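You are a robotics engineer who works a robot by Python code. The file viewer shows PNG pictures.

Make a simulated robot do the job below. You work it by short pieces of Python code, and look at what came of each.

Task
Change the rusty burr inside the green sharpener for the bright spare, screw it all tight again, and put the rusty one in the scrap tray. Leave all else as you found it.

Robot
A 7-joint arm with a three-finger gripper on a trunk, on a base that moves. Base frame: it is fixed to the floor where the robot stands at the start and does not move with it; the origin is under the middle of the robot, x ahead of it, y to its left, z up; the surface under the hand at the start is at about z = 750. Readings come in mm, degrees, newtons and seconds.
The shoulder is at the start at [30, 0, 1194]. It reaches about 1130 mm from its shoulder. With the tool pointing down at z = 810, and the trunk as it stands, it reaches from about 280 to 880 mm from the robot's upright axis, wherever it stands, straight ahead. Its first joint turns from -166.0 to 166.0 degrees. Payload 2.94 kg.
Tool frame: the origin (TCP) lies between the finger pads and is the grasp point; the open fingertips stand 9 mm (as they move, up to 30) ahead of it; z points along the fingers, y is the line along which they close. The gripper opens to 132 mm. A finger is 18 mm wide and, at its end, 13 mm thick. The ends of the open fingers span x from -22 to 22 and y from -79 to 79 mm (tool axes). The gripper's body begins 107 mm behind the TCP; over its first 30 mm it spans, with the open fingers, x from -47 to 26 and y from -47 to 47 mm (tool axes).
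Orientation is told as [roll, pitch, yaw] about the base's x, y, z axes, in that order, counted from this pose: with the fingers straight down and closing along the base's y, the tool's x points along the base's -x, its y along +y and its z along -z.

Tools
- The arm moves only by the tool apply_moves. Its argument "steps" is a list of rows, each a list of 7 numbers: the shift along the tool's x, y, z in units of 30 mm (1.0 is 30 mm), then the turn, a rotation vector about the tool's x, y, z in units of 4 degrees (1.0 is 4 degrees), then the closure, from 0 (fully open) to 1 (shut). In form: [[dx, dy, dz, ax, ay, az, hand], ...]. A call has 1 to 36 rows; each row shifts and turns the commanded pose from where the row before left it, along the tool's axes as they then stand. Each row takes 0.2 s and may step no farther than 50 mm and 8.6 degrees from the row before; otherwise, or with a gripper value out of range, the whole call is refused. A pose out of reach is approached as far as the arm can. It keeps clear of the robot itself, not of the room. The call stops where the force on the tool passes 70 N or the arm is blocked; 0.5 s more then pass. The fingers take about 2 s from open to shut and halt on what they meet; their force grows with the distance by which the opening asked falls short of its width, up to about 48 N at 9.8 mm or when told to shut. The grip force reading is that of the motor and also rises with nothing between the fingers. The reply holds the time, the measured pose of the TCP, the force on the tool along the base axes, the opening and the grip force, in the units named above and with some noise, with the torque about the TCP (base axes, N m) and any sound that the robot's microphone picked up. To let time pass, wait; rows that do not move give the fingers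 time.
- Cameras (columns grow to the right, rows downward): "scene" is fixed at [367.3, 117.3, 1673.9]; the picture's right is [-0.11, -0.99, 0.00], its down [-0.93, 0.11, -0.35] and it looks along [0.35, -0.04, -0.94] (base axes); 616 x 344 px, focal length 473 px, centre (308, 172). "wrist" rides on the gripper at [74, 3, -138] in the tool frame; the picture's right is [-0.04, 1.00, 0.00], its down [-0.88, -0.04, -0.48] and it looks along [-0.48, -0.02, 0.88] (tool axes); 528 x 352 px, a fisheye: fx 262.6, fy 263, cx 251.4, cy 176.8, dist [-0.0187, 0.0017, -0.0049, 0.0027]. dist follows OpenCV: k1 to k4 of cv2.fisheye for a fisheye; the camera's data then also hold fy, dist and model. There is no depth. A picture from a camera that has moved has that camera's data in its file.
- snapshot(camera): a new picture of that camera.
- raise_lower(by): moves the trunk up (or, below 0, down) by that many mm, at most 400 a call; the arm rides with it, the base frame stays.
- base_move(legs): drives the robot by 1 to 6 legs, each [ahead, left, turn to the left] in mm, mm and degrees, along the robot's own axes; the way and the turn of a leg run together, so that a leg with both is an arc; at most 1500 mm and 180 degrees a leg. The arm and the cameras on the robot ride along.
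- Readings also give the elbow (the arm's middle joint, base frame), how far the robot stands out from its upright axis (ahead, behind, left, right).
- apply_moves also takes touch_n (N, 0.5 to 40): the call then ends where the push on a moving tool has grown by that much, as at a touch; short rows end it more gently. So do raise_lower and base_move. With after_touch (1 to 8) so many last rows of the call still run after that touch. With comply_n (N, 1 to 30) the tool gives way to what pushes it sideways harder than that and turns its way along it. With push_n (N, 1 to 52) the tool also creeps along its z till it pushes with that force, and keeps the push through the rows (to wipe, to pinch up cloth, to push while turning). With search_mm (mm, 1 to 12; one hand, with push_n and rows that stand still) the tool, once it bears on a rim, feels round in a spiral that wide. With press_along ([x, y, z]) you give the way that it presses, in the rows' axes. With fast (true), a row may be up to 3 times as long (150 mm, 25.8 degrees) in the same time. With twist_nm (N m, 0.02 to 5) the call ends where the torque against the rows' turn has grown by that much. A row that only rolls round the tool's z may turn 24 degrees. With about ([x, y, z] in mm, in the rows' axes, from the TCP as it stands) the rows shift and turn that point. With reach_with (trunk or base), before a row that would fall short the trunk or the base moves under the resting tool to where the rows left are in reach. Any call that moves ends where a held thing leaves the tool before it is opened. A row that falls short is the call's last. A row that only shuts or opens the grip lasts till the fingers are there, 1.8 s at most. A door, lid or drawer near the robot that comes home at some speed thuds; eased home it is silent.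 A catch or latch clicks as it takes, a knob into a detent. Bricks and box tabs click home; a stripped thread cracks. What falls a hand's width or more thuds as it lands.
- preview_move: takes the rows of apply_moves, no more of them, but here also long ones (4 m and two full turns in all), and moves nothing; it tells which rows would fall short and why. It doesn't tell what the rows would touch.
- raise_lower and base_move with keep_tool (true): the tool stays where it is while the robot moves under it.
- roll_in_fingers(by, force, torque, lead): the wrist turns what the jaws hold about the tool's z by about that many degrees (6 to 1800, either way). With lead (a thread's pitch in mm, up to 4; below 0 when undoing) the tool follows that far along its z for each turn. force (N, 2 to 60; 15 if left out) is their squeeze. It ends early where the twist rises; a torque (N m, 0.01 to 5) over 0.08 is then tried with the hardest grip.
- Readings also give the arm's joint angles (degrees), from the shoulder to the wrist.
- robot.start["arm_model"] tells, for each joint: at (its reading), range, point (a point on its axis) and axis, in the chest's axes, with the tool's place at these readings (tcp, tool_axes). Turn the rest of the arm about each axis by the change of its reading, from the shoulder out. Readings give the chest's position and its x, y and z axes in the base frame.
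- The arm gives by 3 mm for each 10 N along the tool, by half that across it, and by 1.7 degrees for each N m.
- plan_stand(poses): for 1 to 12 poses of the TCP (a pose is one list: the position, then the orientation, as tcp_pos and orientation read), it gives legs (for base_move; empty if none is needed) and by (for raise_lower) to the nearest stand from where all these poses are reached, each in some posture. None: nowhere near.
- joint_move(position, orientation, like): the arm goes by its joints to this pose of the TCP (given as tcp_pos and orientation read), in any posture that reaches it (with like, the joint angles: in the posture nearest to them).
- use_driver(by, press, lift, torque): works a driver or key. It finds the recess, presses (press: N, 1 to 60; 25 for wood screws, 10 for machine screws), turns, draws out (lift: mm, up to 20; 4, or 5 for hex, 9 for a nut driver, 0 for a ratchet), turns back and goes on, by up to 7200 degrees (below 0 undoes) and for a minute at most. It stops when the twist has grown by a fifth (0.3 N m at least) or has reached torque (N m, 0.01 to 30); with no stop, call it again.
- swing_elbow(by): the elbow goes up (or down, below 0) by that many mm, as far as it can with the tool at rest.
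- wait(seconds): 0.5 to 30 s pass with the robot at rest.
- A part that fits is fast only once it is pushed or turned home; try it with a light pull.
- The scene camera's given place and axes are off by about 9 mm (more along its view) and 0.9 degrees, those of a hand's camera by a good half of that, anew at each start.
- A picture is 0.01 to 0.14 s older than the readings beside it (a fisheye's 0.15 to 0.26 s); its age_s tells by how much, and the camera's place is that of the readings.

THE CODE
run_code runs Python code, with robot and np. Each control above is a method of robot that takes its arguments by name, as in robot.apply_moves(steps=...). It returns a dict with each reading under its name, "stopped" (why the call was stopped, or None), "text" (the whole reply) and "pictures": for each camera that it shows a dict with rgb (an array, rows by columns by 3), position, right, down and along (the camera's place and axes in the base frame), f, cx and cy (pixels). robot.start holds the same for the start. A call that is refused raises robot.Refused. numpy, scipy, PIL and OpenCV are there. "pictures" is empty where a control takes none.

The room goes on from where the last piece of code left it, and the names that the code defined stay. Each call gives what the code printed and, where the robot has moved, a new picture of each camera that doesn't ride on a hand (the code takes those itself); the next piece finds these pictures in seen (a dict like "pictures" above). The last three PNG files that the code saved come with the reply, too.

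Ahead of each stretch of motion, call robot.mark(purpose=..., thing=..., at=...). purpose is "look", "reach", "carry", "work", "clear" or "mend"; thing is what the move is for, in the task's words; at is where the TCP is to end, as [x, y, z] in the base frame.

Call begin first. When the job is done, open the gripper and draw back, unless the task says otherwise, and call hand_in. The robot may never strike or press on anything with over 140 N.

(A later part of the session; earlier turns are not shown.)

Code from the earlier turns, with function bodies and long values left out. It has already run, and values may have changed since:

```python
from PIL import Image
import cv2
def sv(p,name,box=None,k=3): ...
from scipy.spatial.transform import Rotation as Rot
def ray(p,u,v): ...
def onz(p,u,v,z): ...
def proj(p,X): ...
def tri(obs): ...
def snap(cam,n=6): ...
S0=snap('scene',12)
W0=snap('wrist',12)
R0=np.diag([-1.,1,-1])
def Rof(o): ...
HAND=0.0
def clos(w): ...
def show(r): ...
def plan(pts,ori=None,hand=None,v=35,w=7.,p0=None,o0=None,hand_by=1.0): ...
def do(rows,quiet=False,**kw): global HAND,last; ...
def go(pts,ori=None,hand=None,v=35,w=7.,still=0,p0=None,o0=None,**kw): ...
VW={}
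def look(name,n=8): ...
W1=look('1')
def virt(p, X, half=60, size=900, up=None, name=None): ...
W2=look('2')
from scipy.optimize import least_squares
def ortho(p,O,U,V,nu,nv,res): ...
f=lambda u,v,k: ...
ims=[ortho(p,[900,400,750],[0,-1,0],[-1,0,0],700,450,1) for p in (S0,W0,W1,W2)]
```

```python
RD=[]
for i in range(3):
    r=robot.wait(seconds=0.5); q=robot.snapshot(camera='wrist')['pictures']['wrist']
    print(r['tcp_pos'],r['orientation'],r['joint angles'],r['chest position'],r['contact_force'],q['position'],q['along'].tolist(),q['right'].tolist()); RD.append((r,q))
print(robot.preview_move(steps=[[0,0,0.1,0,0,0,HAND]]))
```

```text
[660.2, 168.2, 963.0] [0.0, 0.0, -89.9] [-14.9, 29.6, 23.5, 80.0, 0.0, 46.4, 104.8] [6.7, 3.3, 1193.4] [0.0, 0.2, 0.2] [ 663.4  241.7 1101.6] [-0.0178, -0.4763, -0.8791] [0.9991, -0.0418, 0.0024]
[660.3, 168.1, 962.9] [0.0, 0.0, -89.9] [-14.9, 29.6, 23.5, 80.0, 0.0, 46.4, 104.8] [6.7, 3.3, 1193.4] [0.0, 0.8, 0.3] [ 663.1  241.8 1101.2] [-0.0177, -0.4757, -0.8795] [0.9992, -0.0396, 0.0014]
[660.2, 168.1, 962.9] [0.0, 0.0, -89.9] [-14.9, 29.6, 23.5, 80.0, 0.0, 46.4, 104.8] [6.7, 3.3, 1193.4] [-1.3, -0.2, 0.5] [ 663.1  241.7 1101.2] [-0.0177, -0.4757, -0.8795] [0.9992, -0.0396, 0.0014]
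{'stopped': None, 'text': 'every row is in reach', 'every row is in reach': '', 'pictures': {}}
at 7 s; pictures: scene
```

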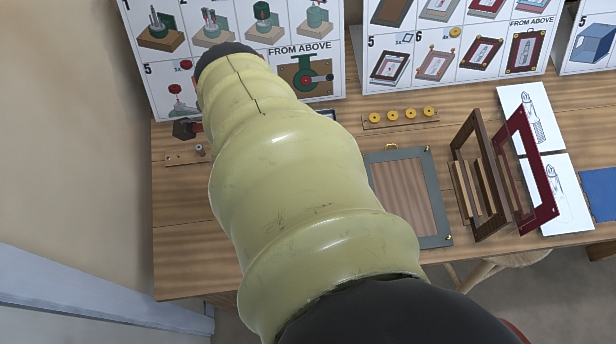

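```python
last=r
W2=look('2',12)
S2=snap('scene',8)
def gray(im): return cv2.cvtColor(im,cv2.COLOR_RGB2GRAY).astype(np.float32)
def frame(n):
    n=np.array(n,float);n/=np.linalg.norm(n);U=np.array([0,-1.,0]);U-=n*(U@n);U/=np.linalg.norm(U);V=np.cross(U,n);return U,V
def match(ref,uv,p,X,n,h=12,s=14,res=.5):
    U,V=frame(n);n=np.cross(V,U)
    o,d=ray(ref,*uv);Xr=o+d*((np.array(X)-o)@n)/(d@n)
    N=int(h/res);M=int((h+s)/res)
    a=ortho(ref,Xr-N*res*(U+V),U,V,2*N+1,2*N+1,res); b=ortho(p,Xr-M*res*(U+V),U,V,2*M+1,2*M+1,res)
    a=cv2.GaussianBlur(a,(0,0),1.5);b=cv2.GaussianBlur(b,(0,0),1.5)
    c=cv2.matchTemplate(b.astype(np.float32),a.astype(np.float32),cv2.TM_CCOEFF_NORMED)
    j,i=np.unravel_index(np.argmax(c),c.shape)
    if min(i,j)<1 or i>=c.shape[1]-1 or j>=c.shape[0]-1: return None,0
    g=np.array([c[j,i+1]-c[j,i-1],c[j+1,i]-c[j-1,i]])/2
    xy=(c[j+1,i+1]+c[j-1,i-1]-c[j+1,i-1]-c[j-1,i+1])/4
    H=np.array([[c[j,i+1]+c[j,i-1]-2*c[j,i],xy],[xy,c[j+1,i]+c[j-1,i]-2*c[j,i]]])
    ev=np.linalg.eigvalsh(-H)
    if ev[0]<0.12*ev[1] or ev[0]<=0: return None,0
    dd=-np.linalg.solve(H,g)
    Y=Xr+res*((i+dd[0]-(M-N))*U+(j+dd[1]-(M-N))*V)
    return proj(p,Y)[0],float(c[j,i])
CV={'S':S0,'0':W0,'1':W1,'2':W2}
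up=[0,0,1]; ns=np.array([-0.93,-0.03,0.37])
FE={}
def addf(name,refk,uv,X,n,h=12,thr=.88,s=14):
    ob={refk:np.array(uv,float)}
    for k,p in CV.items():
        if k==refk: continue
        q,c=match(CV[refk],uv,p,X,n,h,s)
        if q is not None and c>thr: ob[k]=q
    if len(ob)>1: FE[name]=dict(ob=ob,X=np.array(X,float))
for name,(u,v,z,h) in dict(A=(839,113,766,6),C=(705,230,766,6),cA=(837,92,766,7),cC=(682,226,766,7),rs=(1024,255,752,6),rc=(1005,238,752,8),
   y1=(668,603,765,10),y2=(630,628,765,10),y3=(595,652,765,10),y4=(562,673,765,10),f1=(400,336,756,12),f2=(593,497,756,12),f3=(498,575,756,12),f4=(403,278,756,8),f5=(646,491,756,8),hk=(582,562,752,12)).items():
    uv=f(u,v,2.5); addf(name,'1',uv,onz(W1,*uv,z),up,h,.8)
# sheet features
P0=np.array([931.7,212.8,859.6])
for refk in ['1','2']:
    p=CV[refk]; pts=cv2.goodFeaturesToTrack(gray(p['rgb']),400,0.01,9)[:,0]
    for i,uv in enumerate(pts):
        o,d=ray(p,*uv); t=((P0-o)@ns)/(d@ns)
        X=o+t*d
        if t>0 and 765<X[2]<1020 and -450<X[1]<380: addf(f's{refk}_{i}',refk,uv,X,ns,16,.92,20)
for k,v in FE.items(): print(k,list(v['ob']),end='; ')
```

```text
A ['1', 'S', '2']; C ['1', 'S', '2']; cA ['1', 'S']; cC ['1', 'S']; rs ['1', 'S', '2']; rc ['1', 'S', '2']; y1 ['1', 'S', '0']; y2 ['1', 'S', '0']; y3 ['1', 'S', '0']; y4 ['1', 'S']; f1 ['1', '0', '2']; f2 ['1', 'S', '0']; f3 ['1', 'S', '0', '2']; f4 ['1', 'S']; f5 ['1', '0']; hk ['1', 'S']; s1_11 ['1', 'S', '0', '2']; s1_22 ['1', '0']; s1_24 ['1', 'S', '2']; s1_27 ['1', 'S']; s1_34 ['1', 'S', '0']; s1_37 ['1', 'S', '0']; s1_38 ['1', 'S', '0', '2']; s1_40 ['1', 'S', '0', '2']; s1_45 ['1', 'S', '0', '2']; s1_48 ['1', 'S', '0', '2']; s1_58 ['1', 'S', '0']; s1_65 ['1', 'S', '0']; s1_66 ['1', 'S']; s1_68 ['1', 'S', '2']; s1_73 ['1', 'S', '0']; s1_74 ['1',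 'S', '0', '2']; s1_75 ['1', 'S', '0', '2']; s1_77 ['1', '2']; s1_78 ['1', 'S']; s1_86 ['1', 'S', '2']; s1_90 ['1', 'S', '0']; s1_97 ['1', 'S', '2']; s1_104 ['1', 'S', '0']; s1_110 ['1', 'S', '0']; s1_113 ['1', 'S', '2']; s1_115 ['1', 'S', '2']; s1_121 ['1', 'S']; s1_122 ['1', 'S']; s1_130 ['1', 'S', '0']; s1_132 ['1', 'S', '2']; s1_133 ['1', 'S']; s1_137 ['1', 'S']; s1_143 ['1', 'S', '2']; s1_148 ['1', 'S', '2']; s1_151 ['1', 'S', '2']; s1_155 ['1', 'S', '0', '2']; s1_162 ['1', '0']; s1_165 ['1', 'S']; s1_167 ['1', '2']; s1_176 ['1', 'S', '0']; s1_181 ['1', 'S', '0']; s1_182 ['1', 'S']; s1_183 ['1', 'S', '0']; s1_185 ['1', 'S', '0']; s1_188 ['1', 'S']; s1_189 ['1', 'S', '2']; s1_192 ['1', 'S', '2']; s1_202 ['1', 'S', '2']; s1_203 ['1', 'S', '2']; s1_226 ['1', 'S', '2']; s1_230 ['1', 'S']; s1_233 ['1', 'S', '0', '2']; s1_237 ['1', 'S']; s1_249 ['1', 'S', '2']; s1_262 ['1', 'S', '2']; s1_281 ['1', 'S', '0', '2']; s1_287 ['1', 'S']; s1_306 ['1', 'S', '0']; s1_307 ['1', 'S', '2']; s1_318 ['1', 'S', '2']; s1_333 ['1', 'S', '0']; s2_7 ['2', 'S']; s2_9 ['2', 'S', '1']; s2_10 ['2', 'S']; s2_11 ['2', 'S', '0', '1']; s2_13 ['2', 'S']; s2_15 ['2', 'S']; s2_17 ['2', 'S']; s2_18 ['2', 'S']; s2_23 ['2', 'S']; s2_24 ['2', 'S', '0']; s2_27 ['2', 'S']; s2_28 ['2', 'S', '0', '1']; s2_29 ['2', 'S', '0', '1']; s2_35 ['2', 'S']; s2_40 ['2', 'S']; s2_51 ['2', 'S', '0', '1']; s2_53 ['2', 'S', '0', '1']; s2_55 ['2', 'S', '0', '1']; s2_56 ['2', 'S', '1']; s2_57 ['2', 'S', '0', '1']; s2_62 ['2', 'S', '1']; s2_63 ['2', 'S', '1']; s2_65 ['2', 'S', '1']; s2_68 ['2', 'S']; s2_69 ['2', 'S', '0']; s2_70 ['2', 'S', '0']; s2_74 ['2', 'S', '1']; s2_75 ['2', 'S']; s2_78 ['2', 'S', '1']; s2_89 ['2', 'S', '1']; s2_94 ['2', 'S', '1']; s2_99 ['2', 'S']; s2_100 ['2', 'S', '1']; s2_106 ['2', 'S']; s2_113 ['2',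 'S']; s2_114 ['2', 'S', '1']; s2_117 ['2', 'S', '1']; s2_118 ['2', 'S', '1']; s2_120 ['2', 'S', '0']; s2_121 ['2', 'S', '1']; s2_126 ['2', 'S', '1']; s2_127 ['2', 'S']; s2_133 ['2', 'S']; s2_144 ['2', 'S', '1']; s2_148 ['2', 'S', '1']; s2_149 ['2', 'S']; s2_155 ['2', 'S', '1']; s2_165 ['2', 'S', '1']; s2_180 ['2', 'S', '1']; s2_189 ['2', 'S', '1']; s2_193 ['2', 'S', '1']; s2_195 ['2', 'S', '1']; s2_197 ['2', 'S']; s2_209 ['2', 'S', '1']; s2_221 ['2', 'S']; s2_226 ['2', 'S']; s2_227 ['2', 'S', '1']; s2_228 ['2', 'S', '1']; s2_235 ['2', 'S', '1']; s2_241 ['2', 'S']; s2_281 ['2', 'S', '1']; s2_300 ['2', 'S']; s2_301 ['2', 'S', '1']; s2_303 ['2', 'S', '0']; s2_305 ['2', 'S', '1']; s2_307 ['2', 'S', '1']; s2_318 ['2', 'S', '1']; s2_321 ['2', 'S', '1']; s2_322 ['2', 'S', '1'];
at 7 s; pictures: none, as the robot has not moved
```

```python
import scipy.sparse as sp
def orthn(M):
    u,_,vt=np.linalg.svd(M);return u@vt
MR0=orthn(np.array([[-0.044,0.999,-0.0007],[-0.879,-0.039,-0.4755],[-0.4752,-0.0203,0.8797]]).T); MT0=np.array([73.6,3.3,-138.2])
def mkcam(p,m,e=np.zeros(6)):
    q=dict(p)
    if 'tcp' in p:
        R=Rot.from_rotvec(np.radians(e[3:])).as_matrix()@Rof(p['ori']); C=R@Rot.from_rotvec(np.radians(m[3:])).as_matrix()@MR0
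        q['position']=p['tcp']+e[:3]+R@(MT0+m[:3])
    else:
        C=Rot.from_rotvec(np.radians(e[3:])).as_matrix()@orthn(np.stack([p['right'],p['down'],p['along']],1)); q['position']=p['position']+e[:3]
    q['right'],q['down'],q['along']=C.T
    return q
def BA(CV,FE,extra=None,nx=0,x0=None,sp_=0.5,sr=0.08,verbose=True):
    ks=list(CV); names=[n for n in FE]
    X0=np.array([FE[n]['X'] for n in names])
    idx={k:[i for i,n in enumerate(names) if k in FE[n]['ob']] for k in ks}
    uv={k:np.array([FE[names[i]]['ob'][k] for i in idx[k]]) for k in ks}
    nc=6+6*len(ks)
    def res(x):
        m=x[:6]; X=x[nc+nx:].reshape(-1,3); out=[]
        for j,k in enumerate(ks):
            e=x[6+6*j:12+6*j]
            if idx[k]:
                r=(proj(mkcam(CV[k],m,e),X[idx[k]])-uv[k])/0.3
                n2=(r**2).sum(1,keepdims=True); out.append((r*np.sqrt(np.log1p(n2/4+1e-12)*4/(n2+4e-12))).ravel())
        for j,k in enumerate(ks):
            e=x[6+6*j:12+6*j]
            out.append(e/(np.array([sp_]*3+[sr]*3) if 'tcp' in CV[k] else np.array([7,7,9,.6,.6,.6])))
        out.append(m/np.array([3.5,3.5,4,.4,.4,.4]))
        out.append(((X-X0)/100).ravel())
        if extra: out.append(extra(m,x[nc:nc+nx]))
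        return np.concatenate(out)
    x=np.r_[np.zeros(nc),np.zeros(nx) if x0 is None else x0,X0.ravel()]
    if 'MM' in globals():
        x[:6]=MM
        for j,k in enumerate(ks):
            if k in EE: x[6+6*j:12+6*j]=EE[k]
    s=least_squares(res,x,max_nfev=60); x=s.x
    cov=np.linalg.inv(s.jac.T@s.jac); sd=np.sqrt(np.diag(cov))
    E={k:x[6+6*j:12+6*j] for j,k in enumerate(ks)}; X=x[nc+nx:].reshape(-1,3)
    print('mount',x[:6],'sd',sd[:6],'cost',s.cost)
    for k in ks:
        if idx[k]:
            r=proj(mkcam(CV[k],x[:6],E[k]),X[idx[k]])-uv[k]; print(k,E[k],len(r),'med',np.median(np.linalg.norm(r,axis=1)).round(2))
    return x[:6],E,dict(zip(names,X)),x[nc:nc+nx]
FE={k:v for k,v in FE.items() if len(v['ob'])>=3 or not k.startswith('s')}
FE['nut']=dict(ob={'1':np.array(f(894,269,2.5)),'2':np.array(f(649.5,337.5,2.5)),'S':np.array([220+40.4-.5,145+30.6-.5])},X=np.array([667,167,890.]))
for v in FE.values(): v['X']=tri([(CV[k],*u) for k,u in v['ob'].items()])[0] if len(v['ob'])>2 else v['X']
MM,EE,XX,_=BA(CV,FE)
for k in XX:
    if not k.startswith('s'): print(k,XX[k],{c:(proj(mkcam(CV[c],MM,EE[c]),XX[k])[0]-u).round(1).tolist() for c,u in FE[k]['ob'].items()})
from PIL import ImageDraw
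def gridsv(p,name,box,k,marks=None,step=10):
    im=Image.fromarray(p['rgb']).crop(box); im=im.resize((im.width*k,im.height*k),Image.BICUBIC); d=ImageDraw.Draw(im)
    for u in range(-(-box[0]//step)*step,box[2],step):
        x=(u-box[0]+.5)*k; d.line([x,0,x,8],fill='yellow'); d.text((x-8,9),str(u),fill='yellow')
    for v in range(-(-box[1]//step)*step,box[3],step):
        y=(v-box[1]+.5)*k; d.line([0,y,8,y],fill='yellow'); d.text((10,y-5),str(v),fill='yellow')
    if marks is not None:
        for u,v in marks:
            x=(u-box[0]+.5)*k;y=(v-box[1]+.5)*k; d.ellipse([x-1.2,y-1.2,x+1.2,y+1.2],fill='cyan')
    if name: im.save(name)
    return im
def toolpts(p,P,m=None):
    c=mkcam(p,MM if m is None else m); return proj(c,p['tcp']+np.array(P,float)@Rof(p['ori']).T)
def tips(w,z): return [[9,-w/2,z],[-9,-w/2,z],[22,w/2,z],[4,w/2,z],[-4,w/2,z],[-22,w/2,z]]
gridsv(W0,'a.png',(60,110,450,290),4,toolpts(W0,tips(132,9)))
gridsv(W2,'b.png',(160,100,330,260),7,toolpts(W2,tips(48,28)));
```

```text
mount [-5.66  5.1   1.59 -0.15 -0.43  0.42] sd [1.62 1.3  3.44 0.12 0.11 0.24] cost 47.57073424353487
S [ 4.29 -5.97  4.62 -0.03 -0.45  0.41] 105 med 0.07
0 [-0.12 -0.39  0.05  0.03 -0.01 -0.09] 44 med 0.08
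1 [ 0.51  0.77 -1.08 -0.04  0.08  0.05] 102 med 0.06
2 [-0.43 -0.35  1.   -0.03 -0.05  0.02] 82 med 0.07
A [636.12 213.87 777.91] {'1': [-0.0, 0.0], 'S': [0.1, -0.1], '2': [-0.1, -0.1]}
C [638.36 113.07 778.77] {'1': [0.0, 0.0], 'S': [0.2, -0.2], '2': [-0.2, -0.1]}
cA [628.16 223.6  767.61] {'1': [0.0, 0.0], 'S': [0.0, 0.0]}
cC [629.81 104.7  770.1 ] {'1': [0.0, -0.0], 'S': [0.0, -0.0]}
rs [789.4  270.46 758.8 ] {'1': [-0.0, 0.1], 'S': [0.0, 0.0], '2': [-0.1, -0.1]}
rc [769.93 263.51 759.97] {'1': [-0.0, 0.3], 'S': [0.0, 0.0], '2': [-0.1, -0.1]}
y1 [827.08 -80.63 773.81] {'1': [0.0, 0.0], 'S': [0.1, 0.0], '0': [0.0, -0.0]}
y2 [ 826.9  -119.02  773.98] {'1': [0.1, 0.0], 'S': [0.1, 0.1], '0': [0.0, -0.0]}
y3 [ 827.83 -158.12  773.99] {'1': [0.0, -0.0], 'S': [0.0, 0.0], '0': [0.0, 0.0]}
y4 [ 828.51 -197.5   773.31] {'1': [0.0, 0.0], 'S': [0.0, 0.0]}
f1 [559.59 -63.38 766.1 ] {'1': [0.0, -0.3], '0': [-0.0, -0.0], '2': [0.5, 0.6]}
f2 [724.85 -57.59 766.72] {'1': [0.1, -0.1], 'S': [0.1, 0.1], '0': [0.0, 0.1]}
f3 [ 726.45 -158.53  767.21] {'1': [0.2, 0.1], 'S': [-0.3, 0.3], '0': [-0.2, -0.2], '2': [0.1, 0.2]}
f4 [536.52 -37.38 757.18] {'1': [-0.0, -0.3], 'S': [0.3, -0.4]}
f5 [755.62 -36.96 746.97] {'1': [0.0, 0.1], '0': [0.8, -2.9]}
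hk [ 762.61 -107.26  760.42] {'1': [-0.0, -0.0], 'S': [-0.0, -0.0]}
nut [671.65 164.2  900.45] {'1': [0.0, 0.0], '2': [-0.0, -0.0], 'S': [0.0, 0.1]}
at 7 s; pictures: a.png, b.png
```

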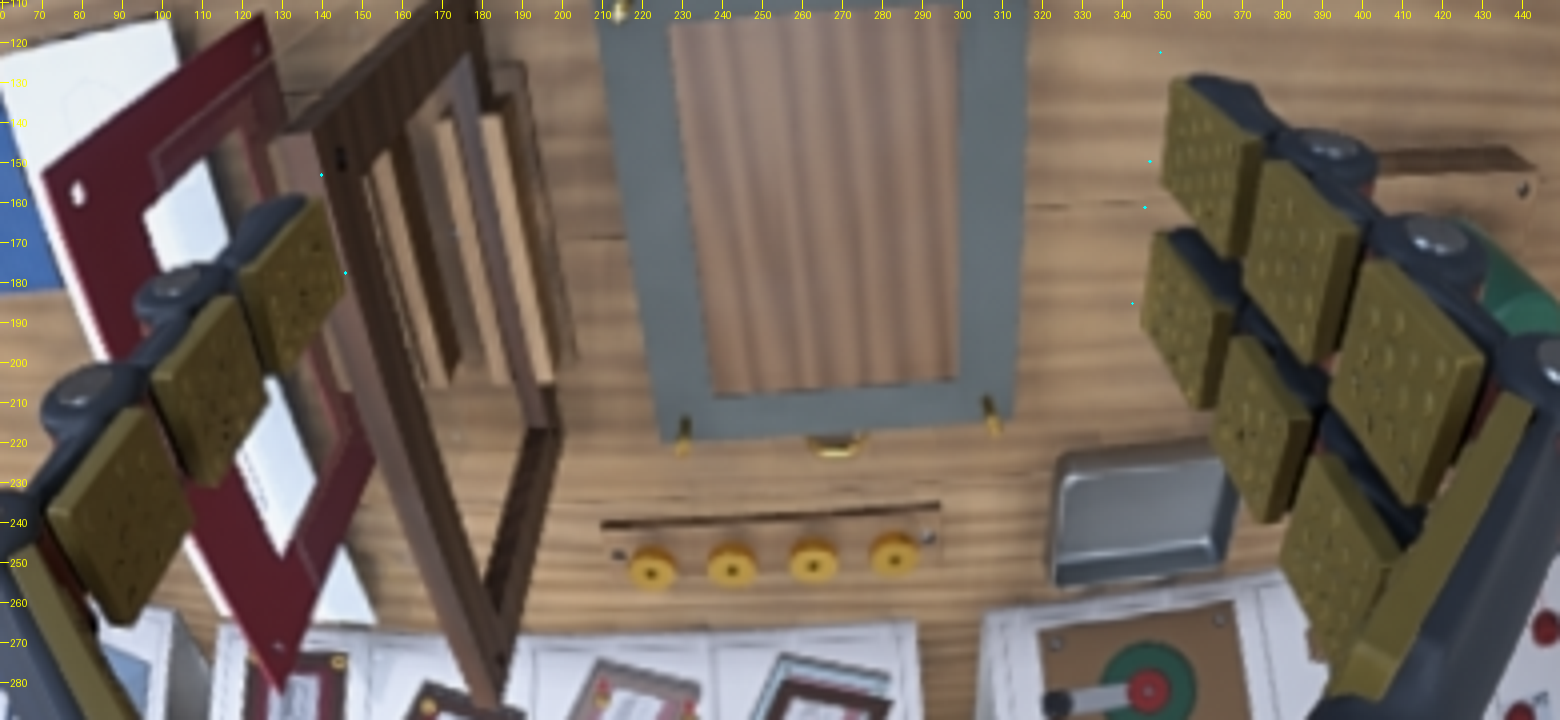

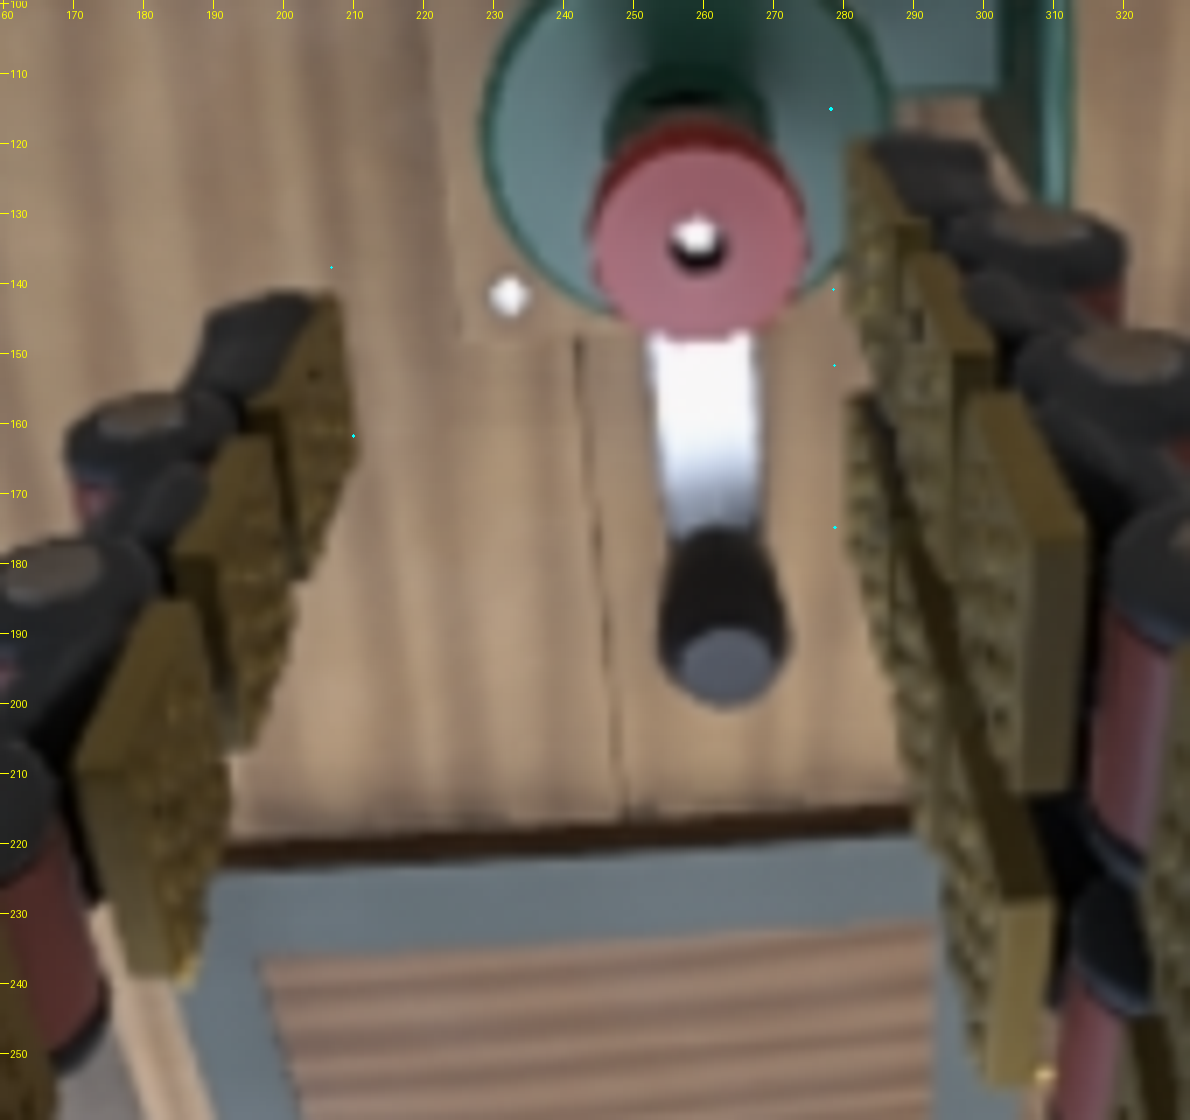

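```python
PADS={'0':(132,[(139.5,159.5),(145.5,182),(352.3,129),(349.7,155),(348,167.5),(344.5,190.5)]),
      '2':(47.9,[(207.7,142),(210.7,164.5),(280.3,119.8),(280.5,144),(280.5,156.5),(280.5,178)])}
def extra(m,x):
    a,b,z0,z2,dw=x; out=[]
    for k,z in (('0',z0),('2',z2)):
        w,uv=PADS[k]; w=w+dw
        P=[[a,-w/2,z],[-a,-w/2,z],[b+a,w/2,z],[b-a,w/2,z],[-b+a,w/2,z],[-b-a,w/2,z]]
        out.append(((toolpts(CV[k],P,m)-np.array(uv))/0.6).ravel())
    out.append([(a-8.7)/.5,(b-13)/.5,(z0-8.7)/.7,(z2-28)/5,dw/0.7])
    return np.concatenate(out)
MM,EE,XX,xe=BA(CV,FE,extra,5,[8.7,13,8.7,28,0])
print(xe,extra(MM,xe))
for k in ['A','C','rs','y1','f3','nut']: print(k,XX[k])
C={k:mkcam(CV[k],MM,EE[k]) for k in CV}
ims=[ortho(C[p],[900,400,750],[0,-1,0],[-1,0,0],700,450,1) for p in 'S012']
Image.fromarray(np.vstack([np.hstack(ims[:2]),np.hstack(ims[2:])])).save('a.png')
gridsv(W1,'b.png',(295,55,385,155),11)
gridsv(W2,'c.png',(215,70,320,205),8);
```

```text
mount [-3.15  4.35  4.27 -0.12 -0.47  0.33] sd [0.45 0.39 0.93 0.11 0.11 0.11] cost 51.175175341486764
S [ 0.92 -5.22  6.76 -0.05 -0.44  0.51] 105 med 0.07
0 [-0.14 -0.48  0.06  0.02 -0.01 -0.1 ] 44 med 0.09
1 [ 0.83  0.93 -1.04 -0.01  0.06  0.06] 102 med 0.06
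2 [-0.72 -0.42  0.96 -0.04 -0.04  0.  ] 82 med 0.07
[ 8.49 13.02  8.58 29.45  0.59] [ 0.26 -0.64  0.1   0.38  0.28 -0.07  0.08 -0.47  0.24  0.26  0.74 -0.37
  0.2   0.3   0.02  0.52 -0.51  0.04 -0.47  0.09 -0.39 -0.29 -0.43 -0.04
 -0.41  0.05 -0.18  0.29  0.84]
A [634.63 215.77 772.16]
C [637.04 114.09 773.26]
rs [789.21 273.12 752.84]
y1 [827.57 -80.82 768.54]
f3 [ 726.21 -159.46  762.01]
nut [670.62 165.75 895.68]
at 7 s; pictures: a.png, b.png, c.png
```

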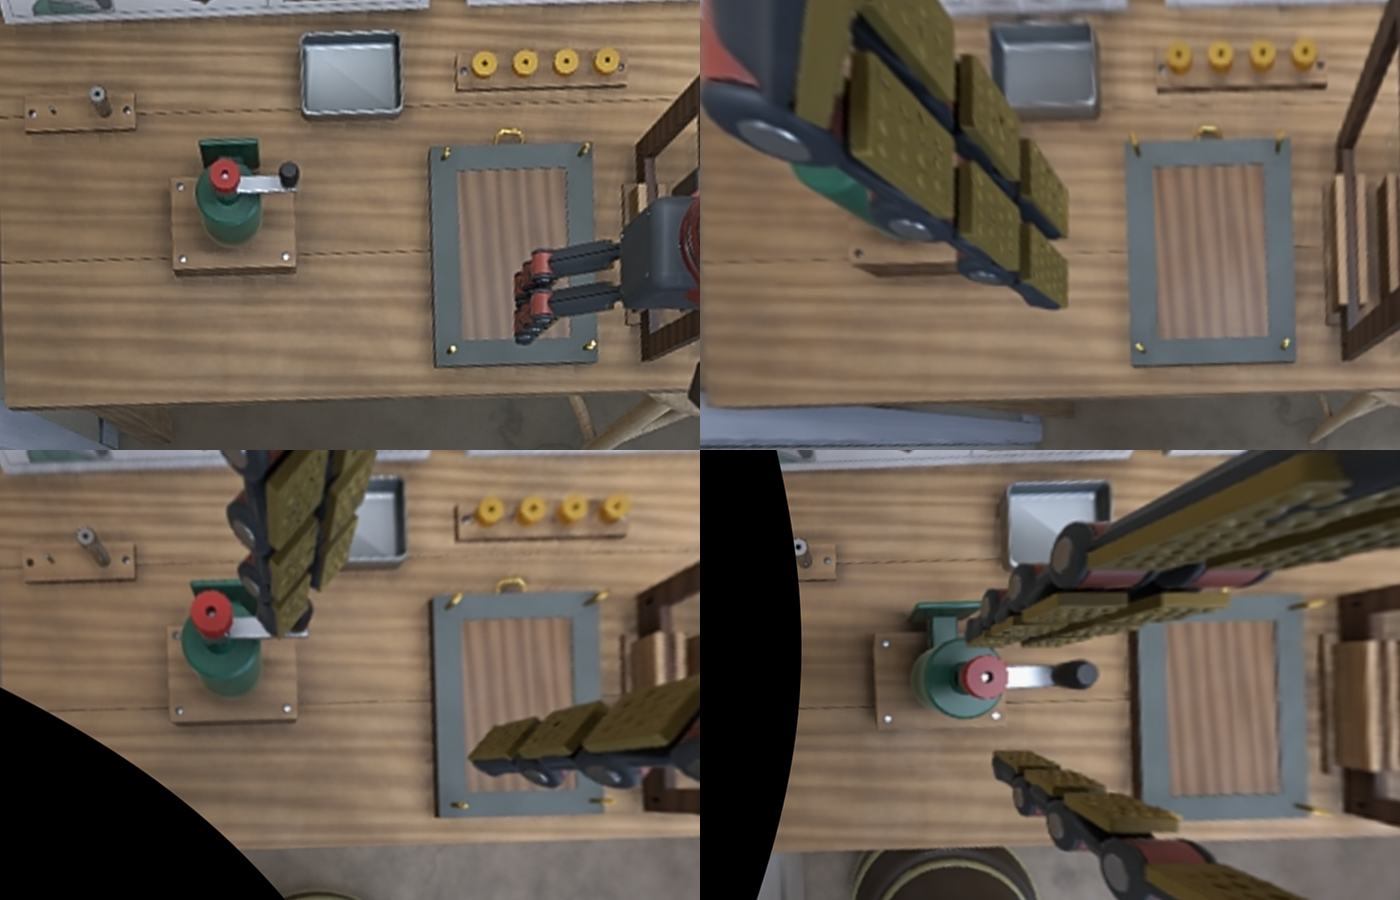

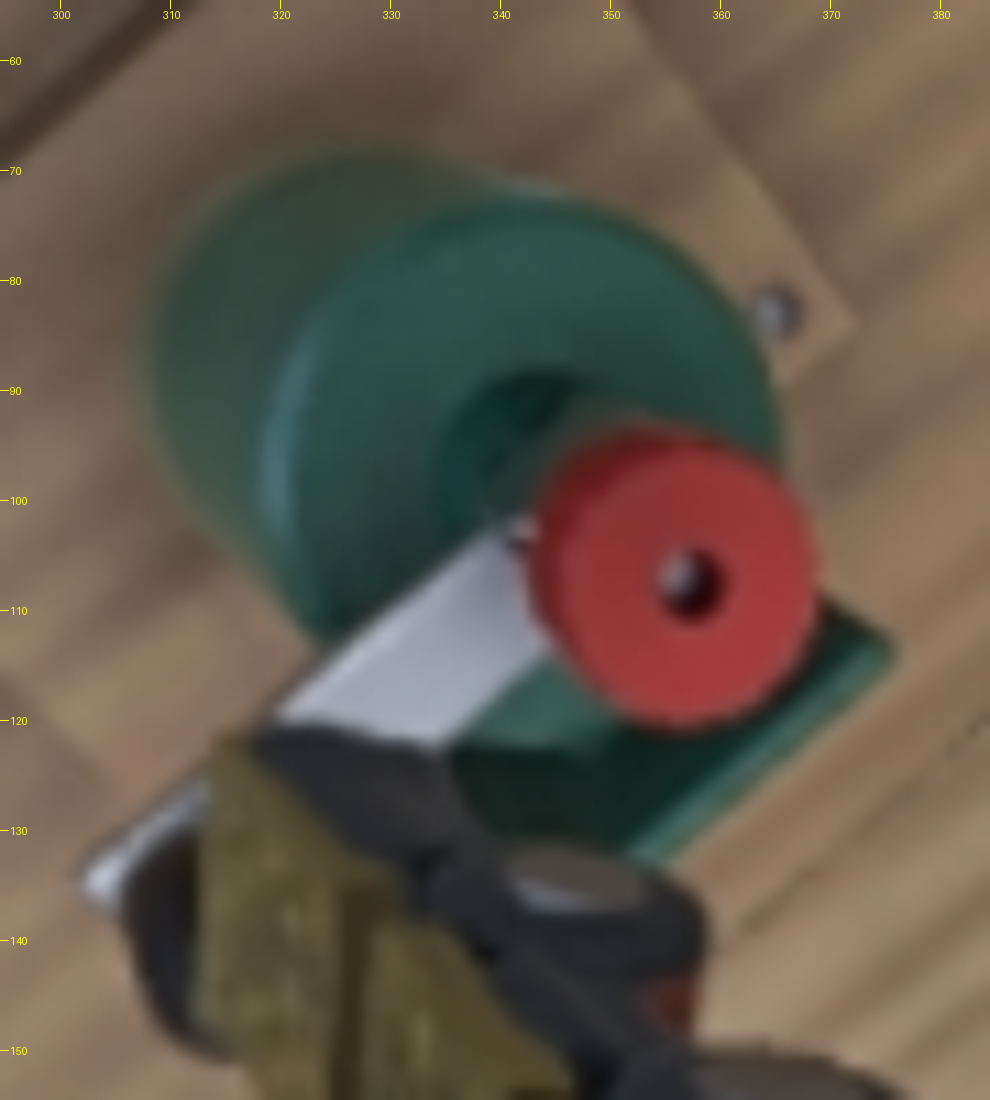

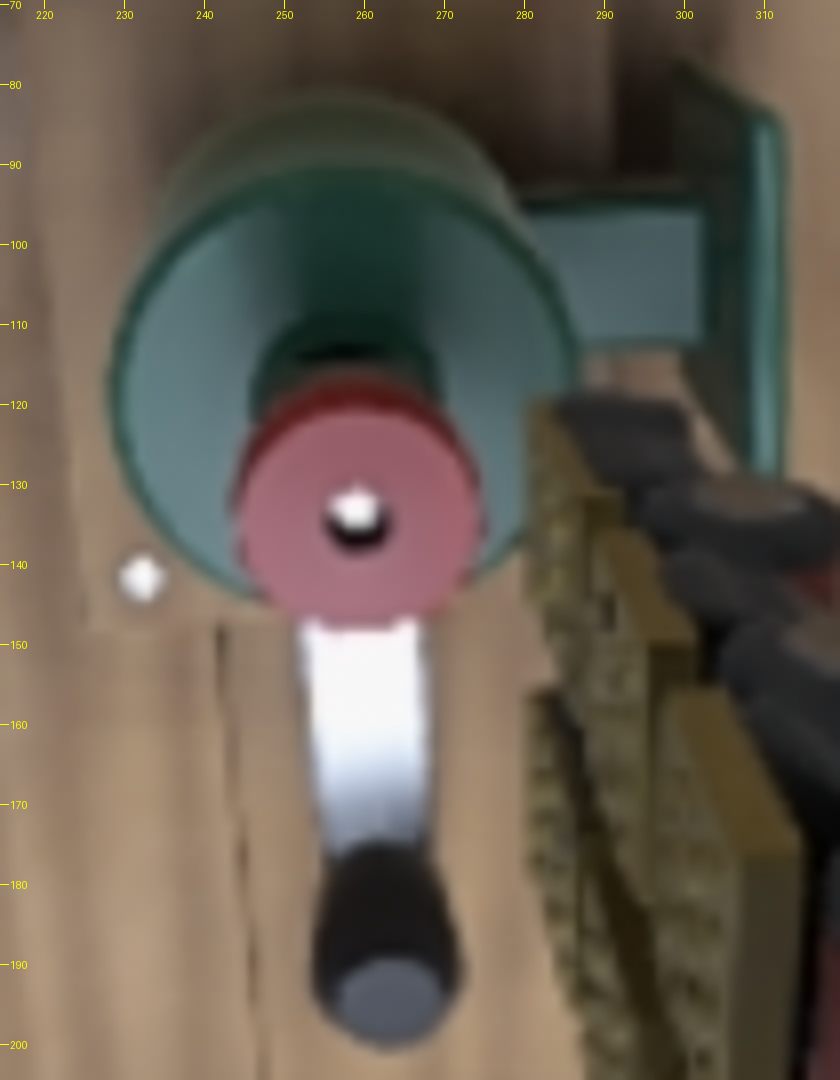

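```python
robot.mark(purpose='reach',thing='red nut of the green sharpener',at=[671,166,914])
go([671,166,933],[0,0,-90],hand=clos(40),v=14,still=2)
W3=look('3')
def cam(p,e=None): return mkcam(p,MM,np.zeros(6) if e is None else e)
def circ(c,r,n=36):
    t=np.linspace(0,2*np.pi,n,endpoint=False); return np.array(c)+r*np.stack([np.cos(t),np.sin(t),0*t],1)
ax=np.array([670.6,165.8])
mod=np.vstack([circ([*ax,895.7],12.8),circ([*ax,882],12.8),circ([*ax,858],28),circ([*ax,773],26)])
gridsv(W3,'a.png',(190,50,330,230),6,proj(cam(W3),mod))
gridsv(W1,'b.png',(295,55,385,155),9,proj(C['1'],mod));
```

```text
{'time': 7.9, 'tcp_pos': [671.5, 164.4, 935.8], 'orientation': [-0.1, 0.0, -89.9], 'contact_force': [0.1, 0.3, 0.5], 'ft_torque': [-0.03, -0.01, -0.02], 'gripper_width': 39.9, 'grip_force': 0.1, 'stopped': None}
   mean force: [-0.17, -0.08, -0.14]
   joint angles: [-14.5, 33.0, 23.9, 77.8, 0.0, 45.0, 104.4]
   joints allow a turn about the tool's z of: [60.0, -270.0]
at 8 s; pictures: scene, a.png, b.png
```

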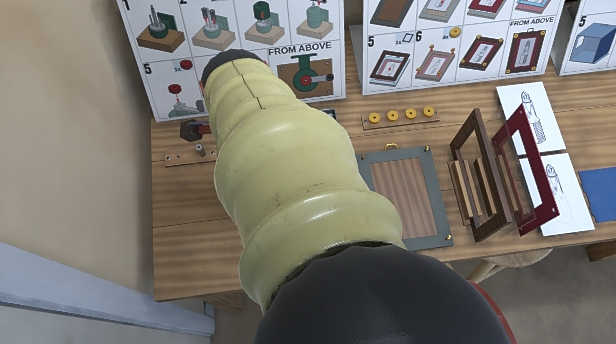

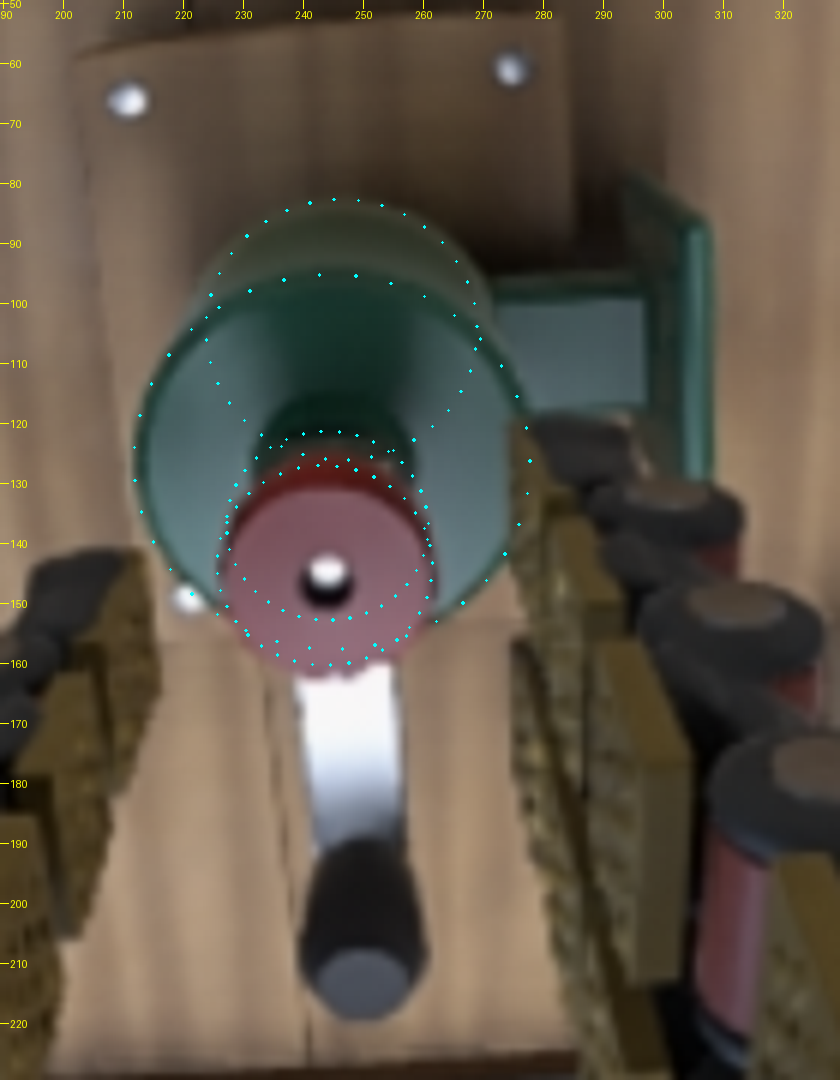

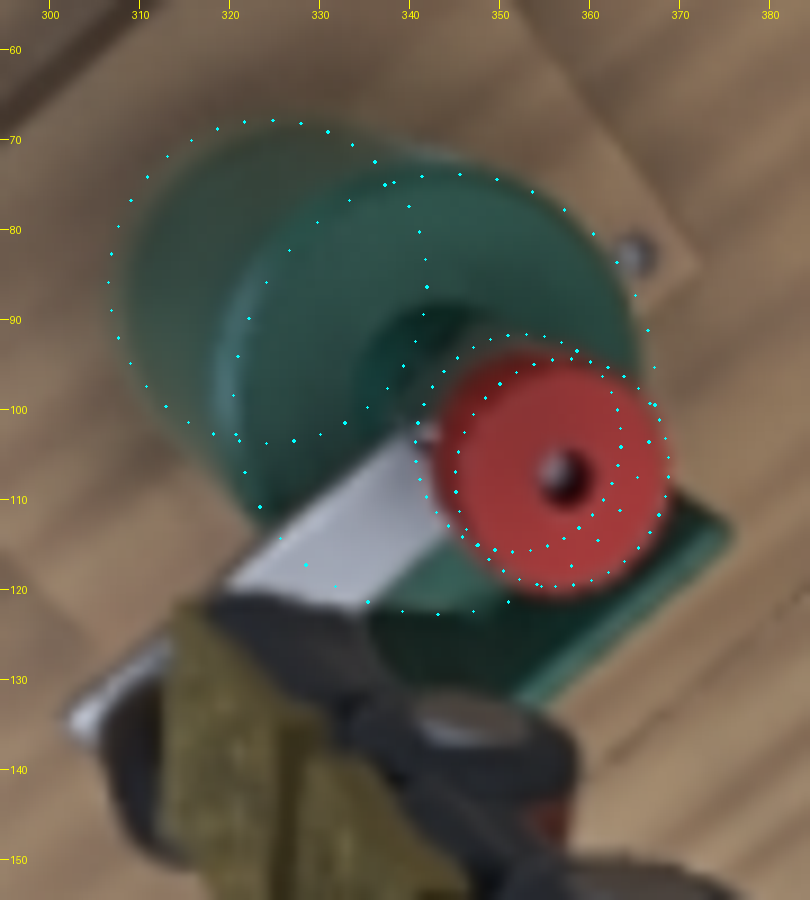

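```python
def Tm(p,o):
    T=np.eye(4);T[:3,:3]=Rof(o);T[:3,3]=p;return T
def po(T): return T[:3,3].copy(),Rot.from_matrix(T[:3,:3]@R0.T).as_euler('xyz',degrees=True)
TC={'0':Tm([530.4,-133.3,1002.5],[0,0,0])}
TC['1']=TC['0']@np.linalg.inv(Tm([530.4,-133.3,1002.5],[0,.1,.1]))@Tm([610,75,998],[0,0,-40])
TC['2']=TC['1']@np.linalg.inv(Tm([609.4,74.7,999.0],[0,0,-40.2]))@Tm([659,167,965],[0,0,-90])
TC['3']=TC['2']@np.linalg.inv(Tm([660.2,168.1,962.9],[0,0,-89.9]))@Tm([671,166,933],[0,0,-90])
CV['3']=W3
def addview(k,p,refs,thr=.9,s=8):
    c=cam(p); n=0
    for name,v in FE.items():
        X=XX[name]; uv=proj(c,X)[0]
        if name=='nut' or not(8<uv[0]<520 and 8<uv[1]<320): continue
        for rk in refs:
            if rk in v['ob']:
                sh=name.startswith('s')
                q,cc=match(mkcam(CV[rk],MM,EE[rk]),v['ob'][rk],c,X,ns if sh else up,16 if sh else 7,s)
                if q is not None and cc>thr: v['ob'][k]=q; n+=1
                break
    return n
print(addview('3',W3,'210'))
FE['nut']['ob']['3']=np.array([243.9,146.5])
for n in FE: FE[n]['X']=XX[n]
for k in '0123':
    CV[k]['read']=(CV[k]['tcp'].copy(),CV[k]['ori'].copy()); print(k,CV[k]['read'],po(TC[k]))
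print('with readings'); m1,E1,X1,xe=BA(CV,FE,extra,5,xe); print(X1['nut'])
for k in '0123': CV[k]['tcp'],CV[k]['ori']=po(TC[k])
print('with commands'); m2,E2,X2,xe=BA(CV,FE,extra,5,xe); print(X2['nut'],xe)
```

```text
63
0 (array([ 530.4, -133.3, 1002.5]), array([0. , 0.1, 0.1])) (array([ 530.4, -133.3, 1002.5]), array([0., 0., 0.]))
1 (array([609.4,  74.7, 999. ]), array([  0. ,   0. , -40.2])) (array([610.37,  74.86, 998.14]), array([  0.06,  -0.08, -40.1 ]))
2 (array([660.2, 168.1, 962.9]), array([  0. ,   0. , -89.9])) (array([659.87, 167.25, 964.23]), array([  0.1,  -0. , -89.9]))
3 (array([671.5, 164.4, 935.8]), array([ -0.1,   0. , -89.9])) (array([670.72, 165.15, 934.34]), array([  0.1,   0. , -90. ]))
with readings
mount [-3.02  4.38  4.47 -0.12 -0.55  0.36] sd [0.44 0.35 0.92 0.09 0.1  0.1 ] cost 59.98937592481903
S [ 0.92 -5.09  6.13 -0.07 -0.48  0.48] 105 med 0.08
0 [-0.08 -0.42  0.11  0.01 -0.02 -0.1 ] 44 med 0.09
1 [ 0.88  0.79 -0.76  0.    0.05  0.04] 102 med 0.06
2 [-0.67 -0.81  1.45  0.   -0.08 -0.  ] 82 med 0.06
3 [-0.13  0.47 -0.81 -0.04  0.04  0.01] 64 med 0.05
[670.64 165.29 896.65]
with commands
mount [-2.94  4.32  4.12 -0.12 -0.51  0.29] sd [0.44 0.35 0.92 0.09 0.1  0.1 ] cost 47.16997228692624
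S [-0.31 -5.48  5.76 -0.04 -0.57  0.52] 105 med 0.08
0 [ 0.05 -0.18  0.03  0.02 -0.02 -0.04] 44 med 0.08
1 [ 0.06  0.56 -0.26  0.01  0.04 -0.07] 102 med 0.06
2 [-0.44 -0.1   0.26  0.02 -0.03  0.  ] 82 med 0.06
3 [ 0.33 -0.25 -0.05 -0.05  0.03  0.09] 64 med 0.05
[670.6  165.51 896.84] [ 8.51 13.05  8.59 29.52  0.71]
at 8 s; pictures: none, as the robot has not moved
```

```python
MM,EE,XX=m2,E2,X2
for n in FE: FE[n]['X']=XX[n]
C={k:mkcam(CV[k],MM,EE[k]) for k in CV}
CMD=TC['3'].copy()
def integ(T,rows):
    T=T.copy()
    for r in rows:
        D=np.eye(4);D[:3,3]=np.array(r[:3])*30;D[:3,:3]=Rot.from_rotvec(np.radians(np.array(r[3:6])*4)).as_matrix();T=T@D
    return T
def do(rows,quiet=False,**kw):
    global last,HAND,CMD
    last=robot.apply_moves(steps=rows,**kw); HAND=rows[-1][6]; CMD=integ(CMD,rows)
    if not quiet: show(last)
    if last['stopped'] or any(k in kw for k in ('push_n','comply_n','search_mm')) or np.linalg.norm(CMD[:3,3]-last['tcp_pos'])>4:
        print('  !! CMD reset to reading; was',po(CMD)); CMD=Tm(last['tcp_pos'],last['orientation'])
    else: print('   read-cmd',np.array(last['tcp_pos'])-CMD[:3,3])
    return last
def rows_to(pts,ori=None,hand=None,v=35,w=7.,still=0,T=None):
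    p0,o0=po(CMD if T is None else T)
    rows=plan(pts,ori,hand,v,w,p0,o0)
    return rows+[[0,0,0,0,0,0,rows[-1][6]]]*still
def go(pts,ori=None,hand=None,v=35,w=7.,still=0,**kw): return do(rows_to(pts,ori,hand,v,w,still),**kw)
def look(name,n=8):
    p=snap('wrist',n); p['tcp'],p['ori']=po(CMD); p['read']=(np.array(last['tcp_pos']),np.array(last['orientation'])); p['w']=last['gripper_width']; VW[name]=p; return p
go([670.5,165.6,916.3],[0,0,-90],v=9,still=1)
W4=look('4'); gridsv(W4,'a.png',(190,50,330,230),6)
print('nut from view',onz(cam(W4),*proj(cam(W4),XX['nut'])[0],896.8),proj(cam(W4),XX['nut']))
def redfit(p,box):
    im=p['rgb'].astype(float); m=(im[...,0]-im[...,1]>22)&(im[...,2]-im[...,1]>-6)
    mm=np.zeros_like(m);mm[box[1]:box[3],box[0]:box[2]]=m[box[1]:box[3],box[0]:box[2]]
    v,u=np.nonzero(mm);return u.min(),u.max(),v.min(),v.max()
print(redfit(W4,(215,120,280,185)))
```

```text
{'time': 9.2, 'tcp_pos': [669.1, 166.2, 916.4], 'orientation': [-0.1, -0.1, -89.9], 'contact_force': [0.7, -0.3, 0.4], 'ft_torque': [-0.04, -0.03, -0.03], 'gripper_width': 39.9, 'grip_force': 0.0, 'stopped': None}
   joint angles: [-14.6, 34.2, 24.6, 77.5, 0.0, 43.4, 104.5]
   joints allow a turn about the tool's z of: [60.0, -270.0]
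   read-cmd [-1.4  0.6  0.1]
nut from view [670.59 165.49 896.8 ] [[244.38 158.14]]
(np.int64(226), np.int64(264), np.int64(137), np.int64(176))
at 9 s; pictures: scene, a.png
```

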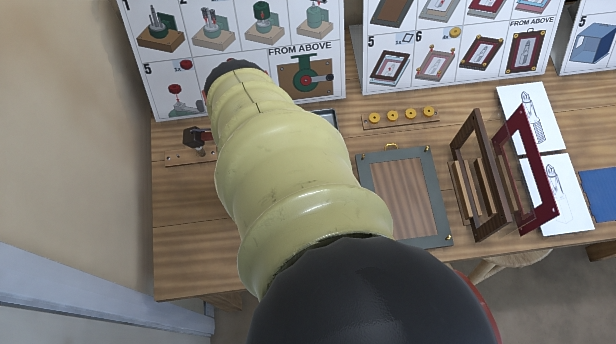

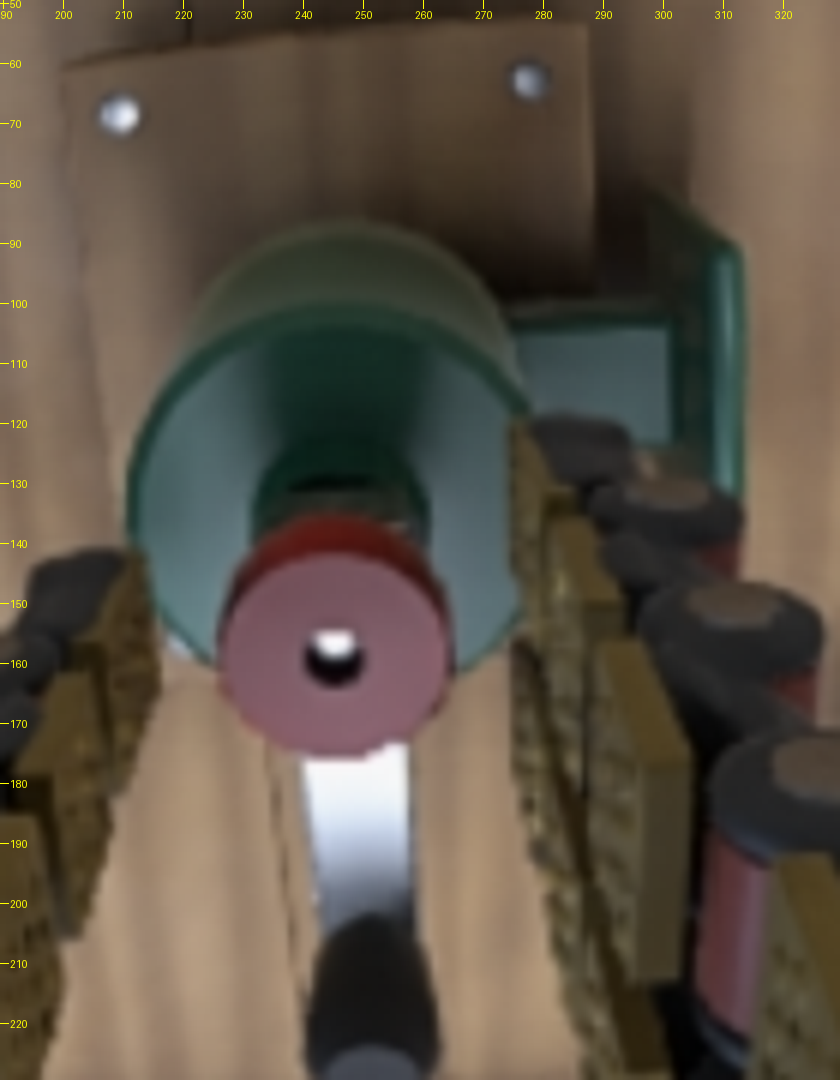

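```python
robot.mark(purpose='work',thing='red nut: unscrew',at=[670.5,165.6,922])
last=robot.roll_in_fingers(by=-360,force=20,torque=1.0,lead=-1.0); show(last)
W5=look('5'); gridsv(W5,'a.png',(190,50,330,230),6); sv(W5,'b.png',None,2)
```

```text
{'time': 24.8, 'tcp_pos': [669.1, 167.6, 919.2], 'orientation': [0.3, 0.2, 89.8], 'contact_force': [-0.1, -0.3, -0.4], 'ft_torque': [-0.01, 0.03, 0.01], 'gripper_width': 36.4, 'grip_force': 0.1, 'stopped': None}
   mean force: [-0.07, 0.04, -1.72]
   joint angles: [-14.6, 33.5, 26.2, 75.8, -0.2, 44.6, -75.0]
   fingers rolled: -360.0
   strokes: 3
at 25 s; pictures: scene, a.png, b.png
```

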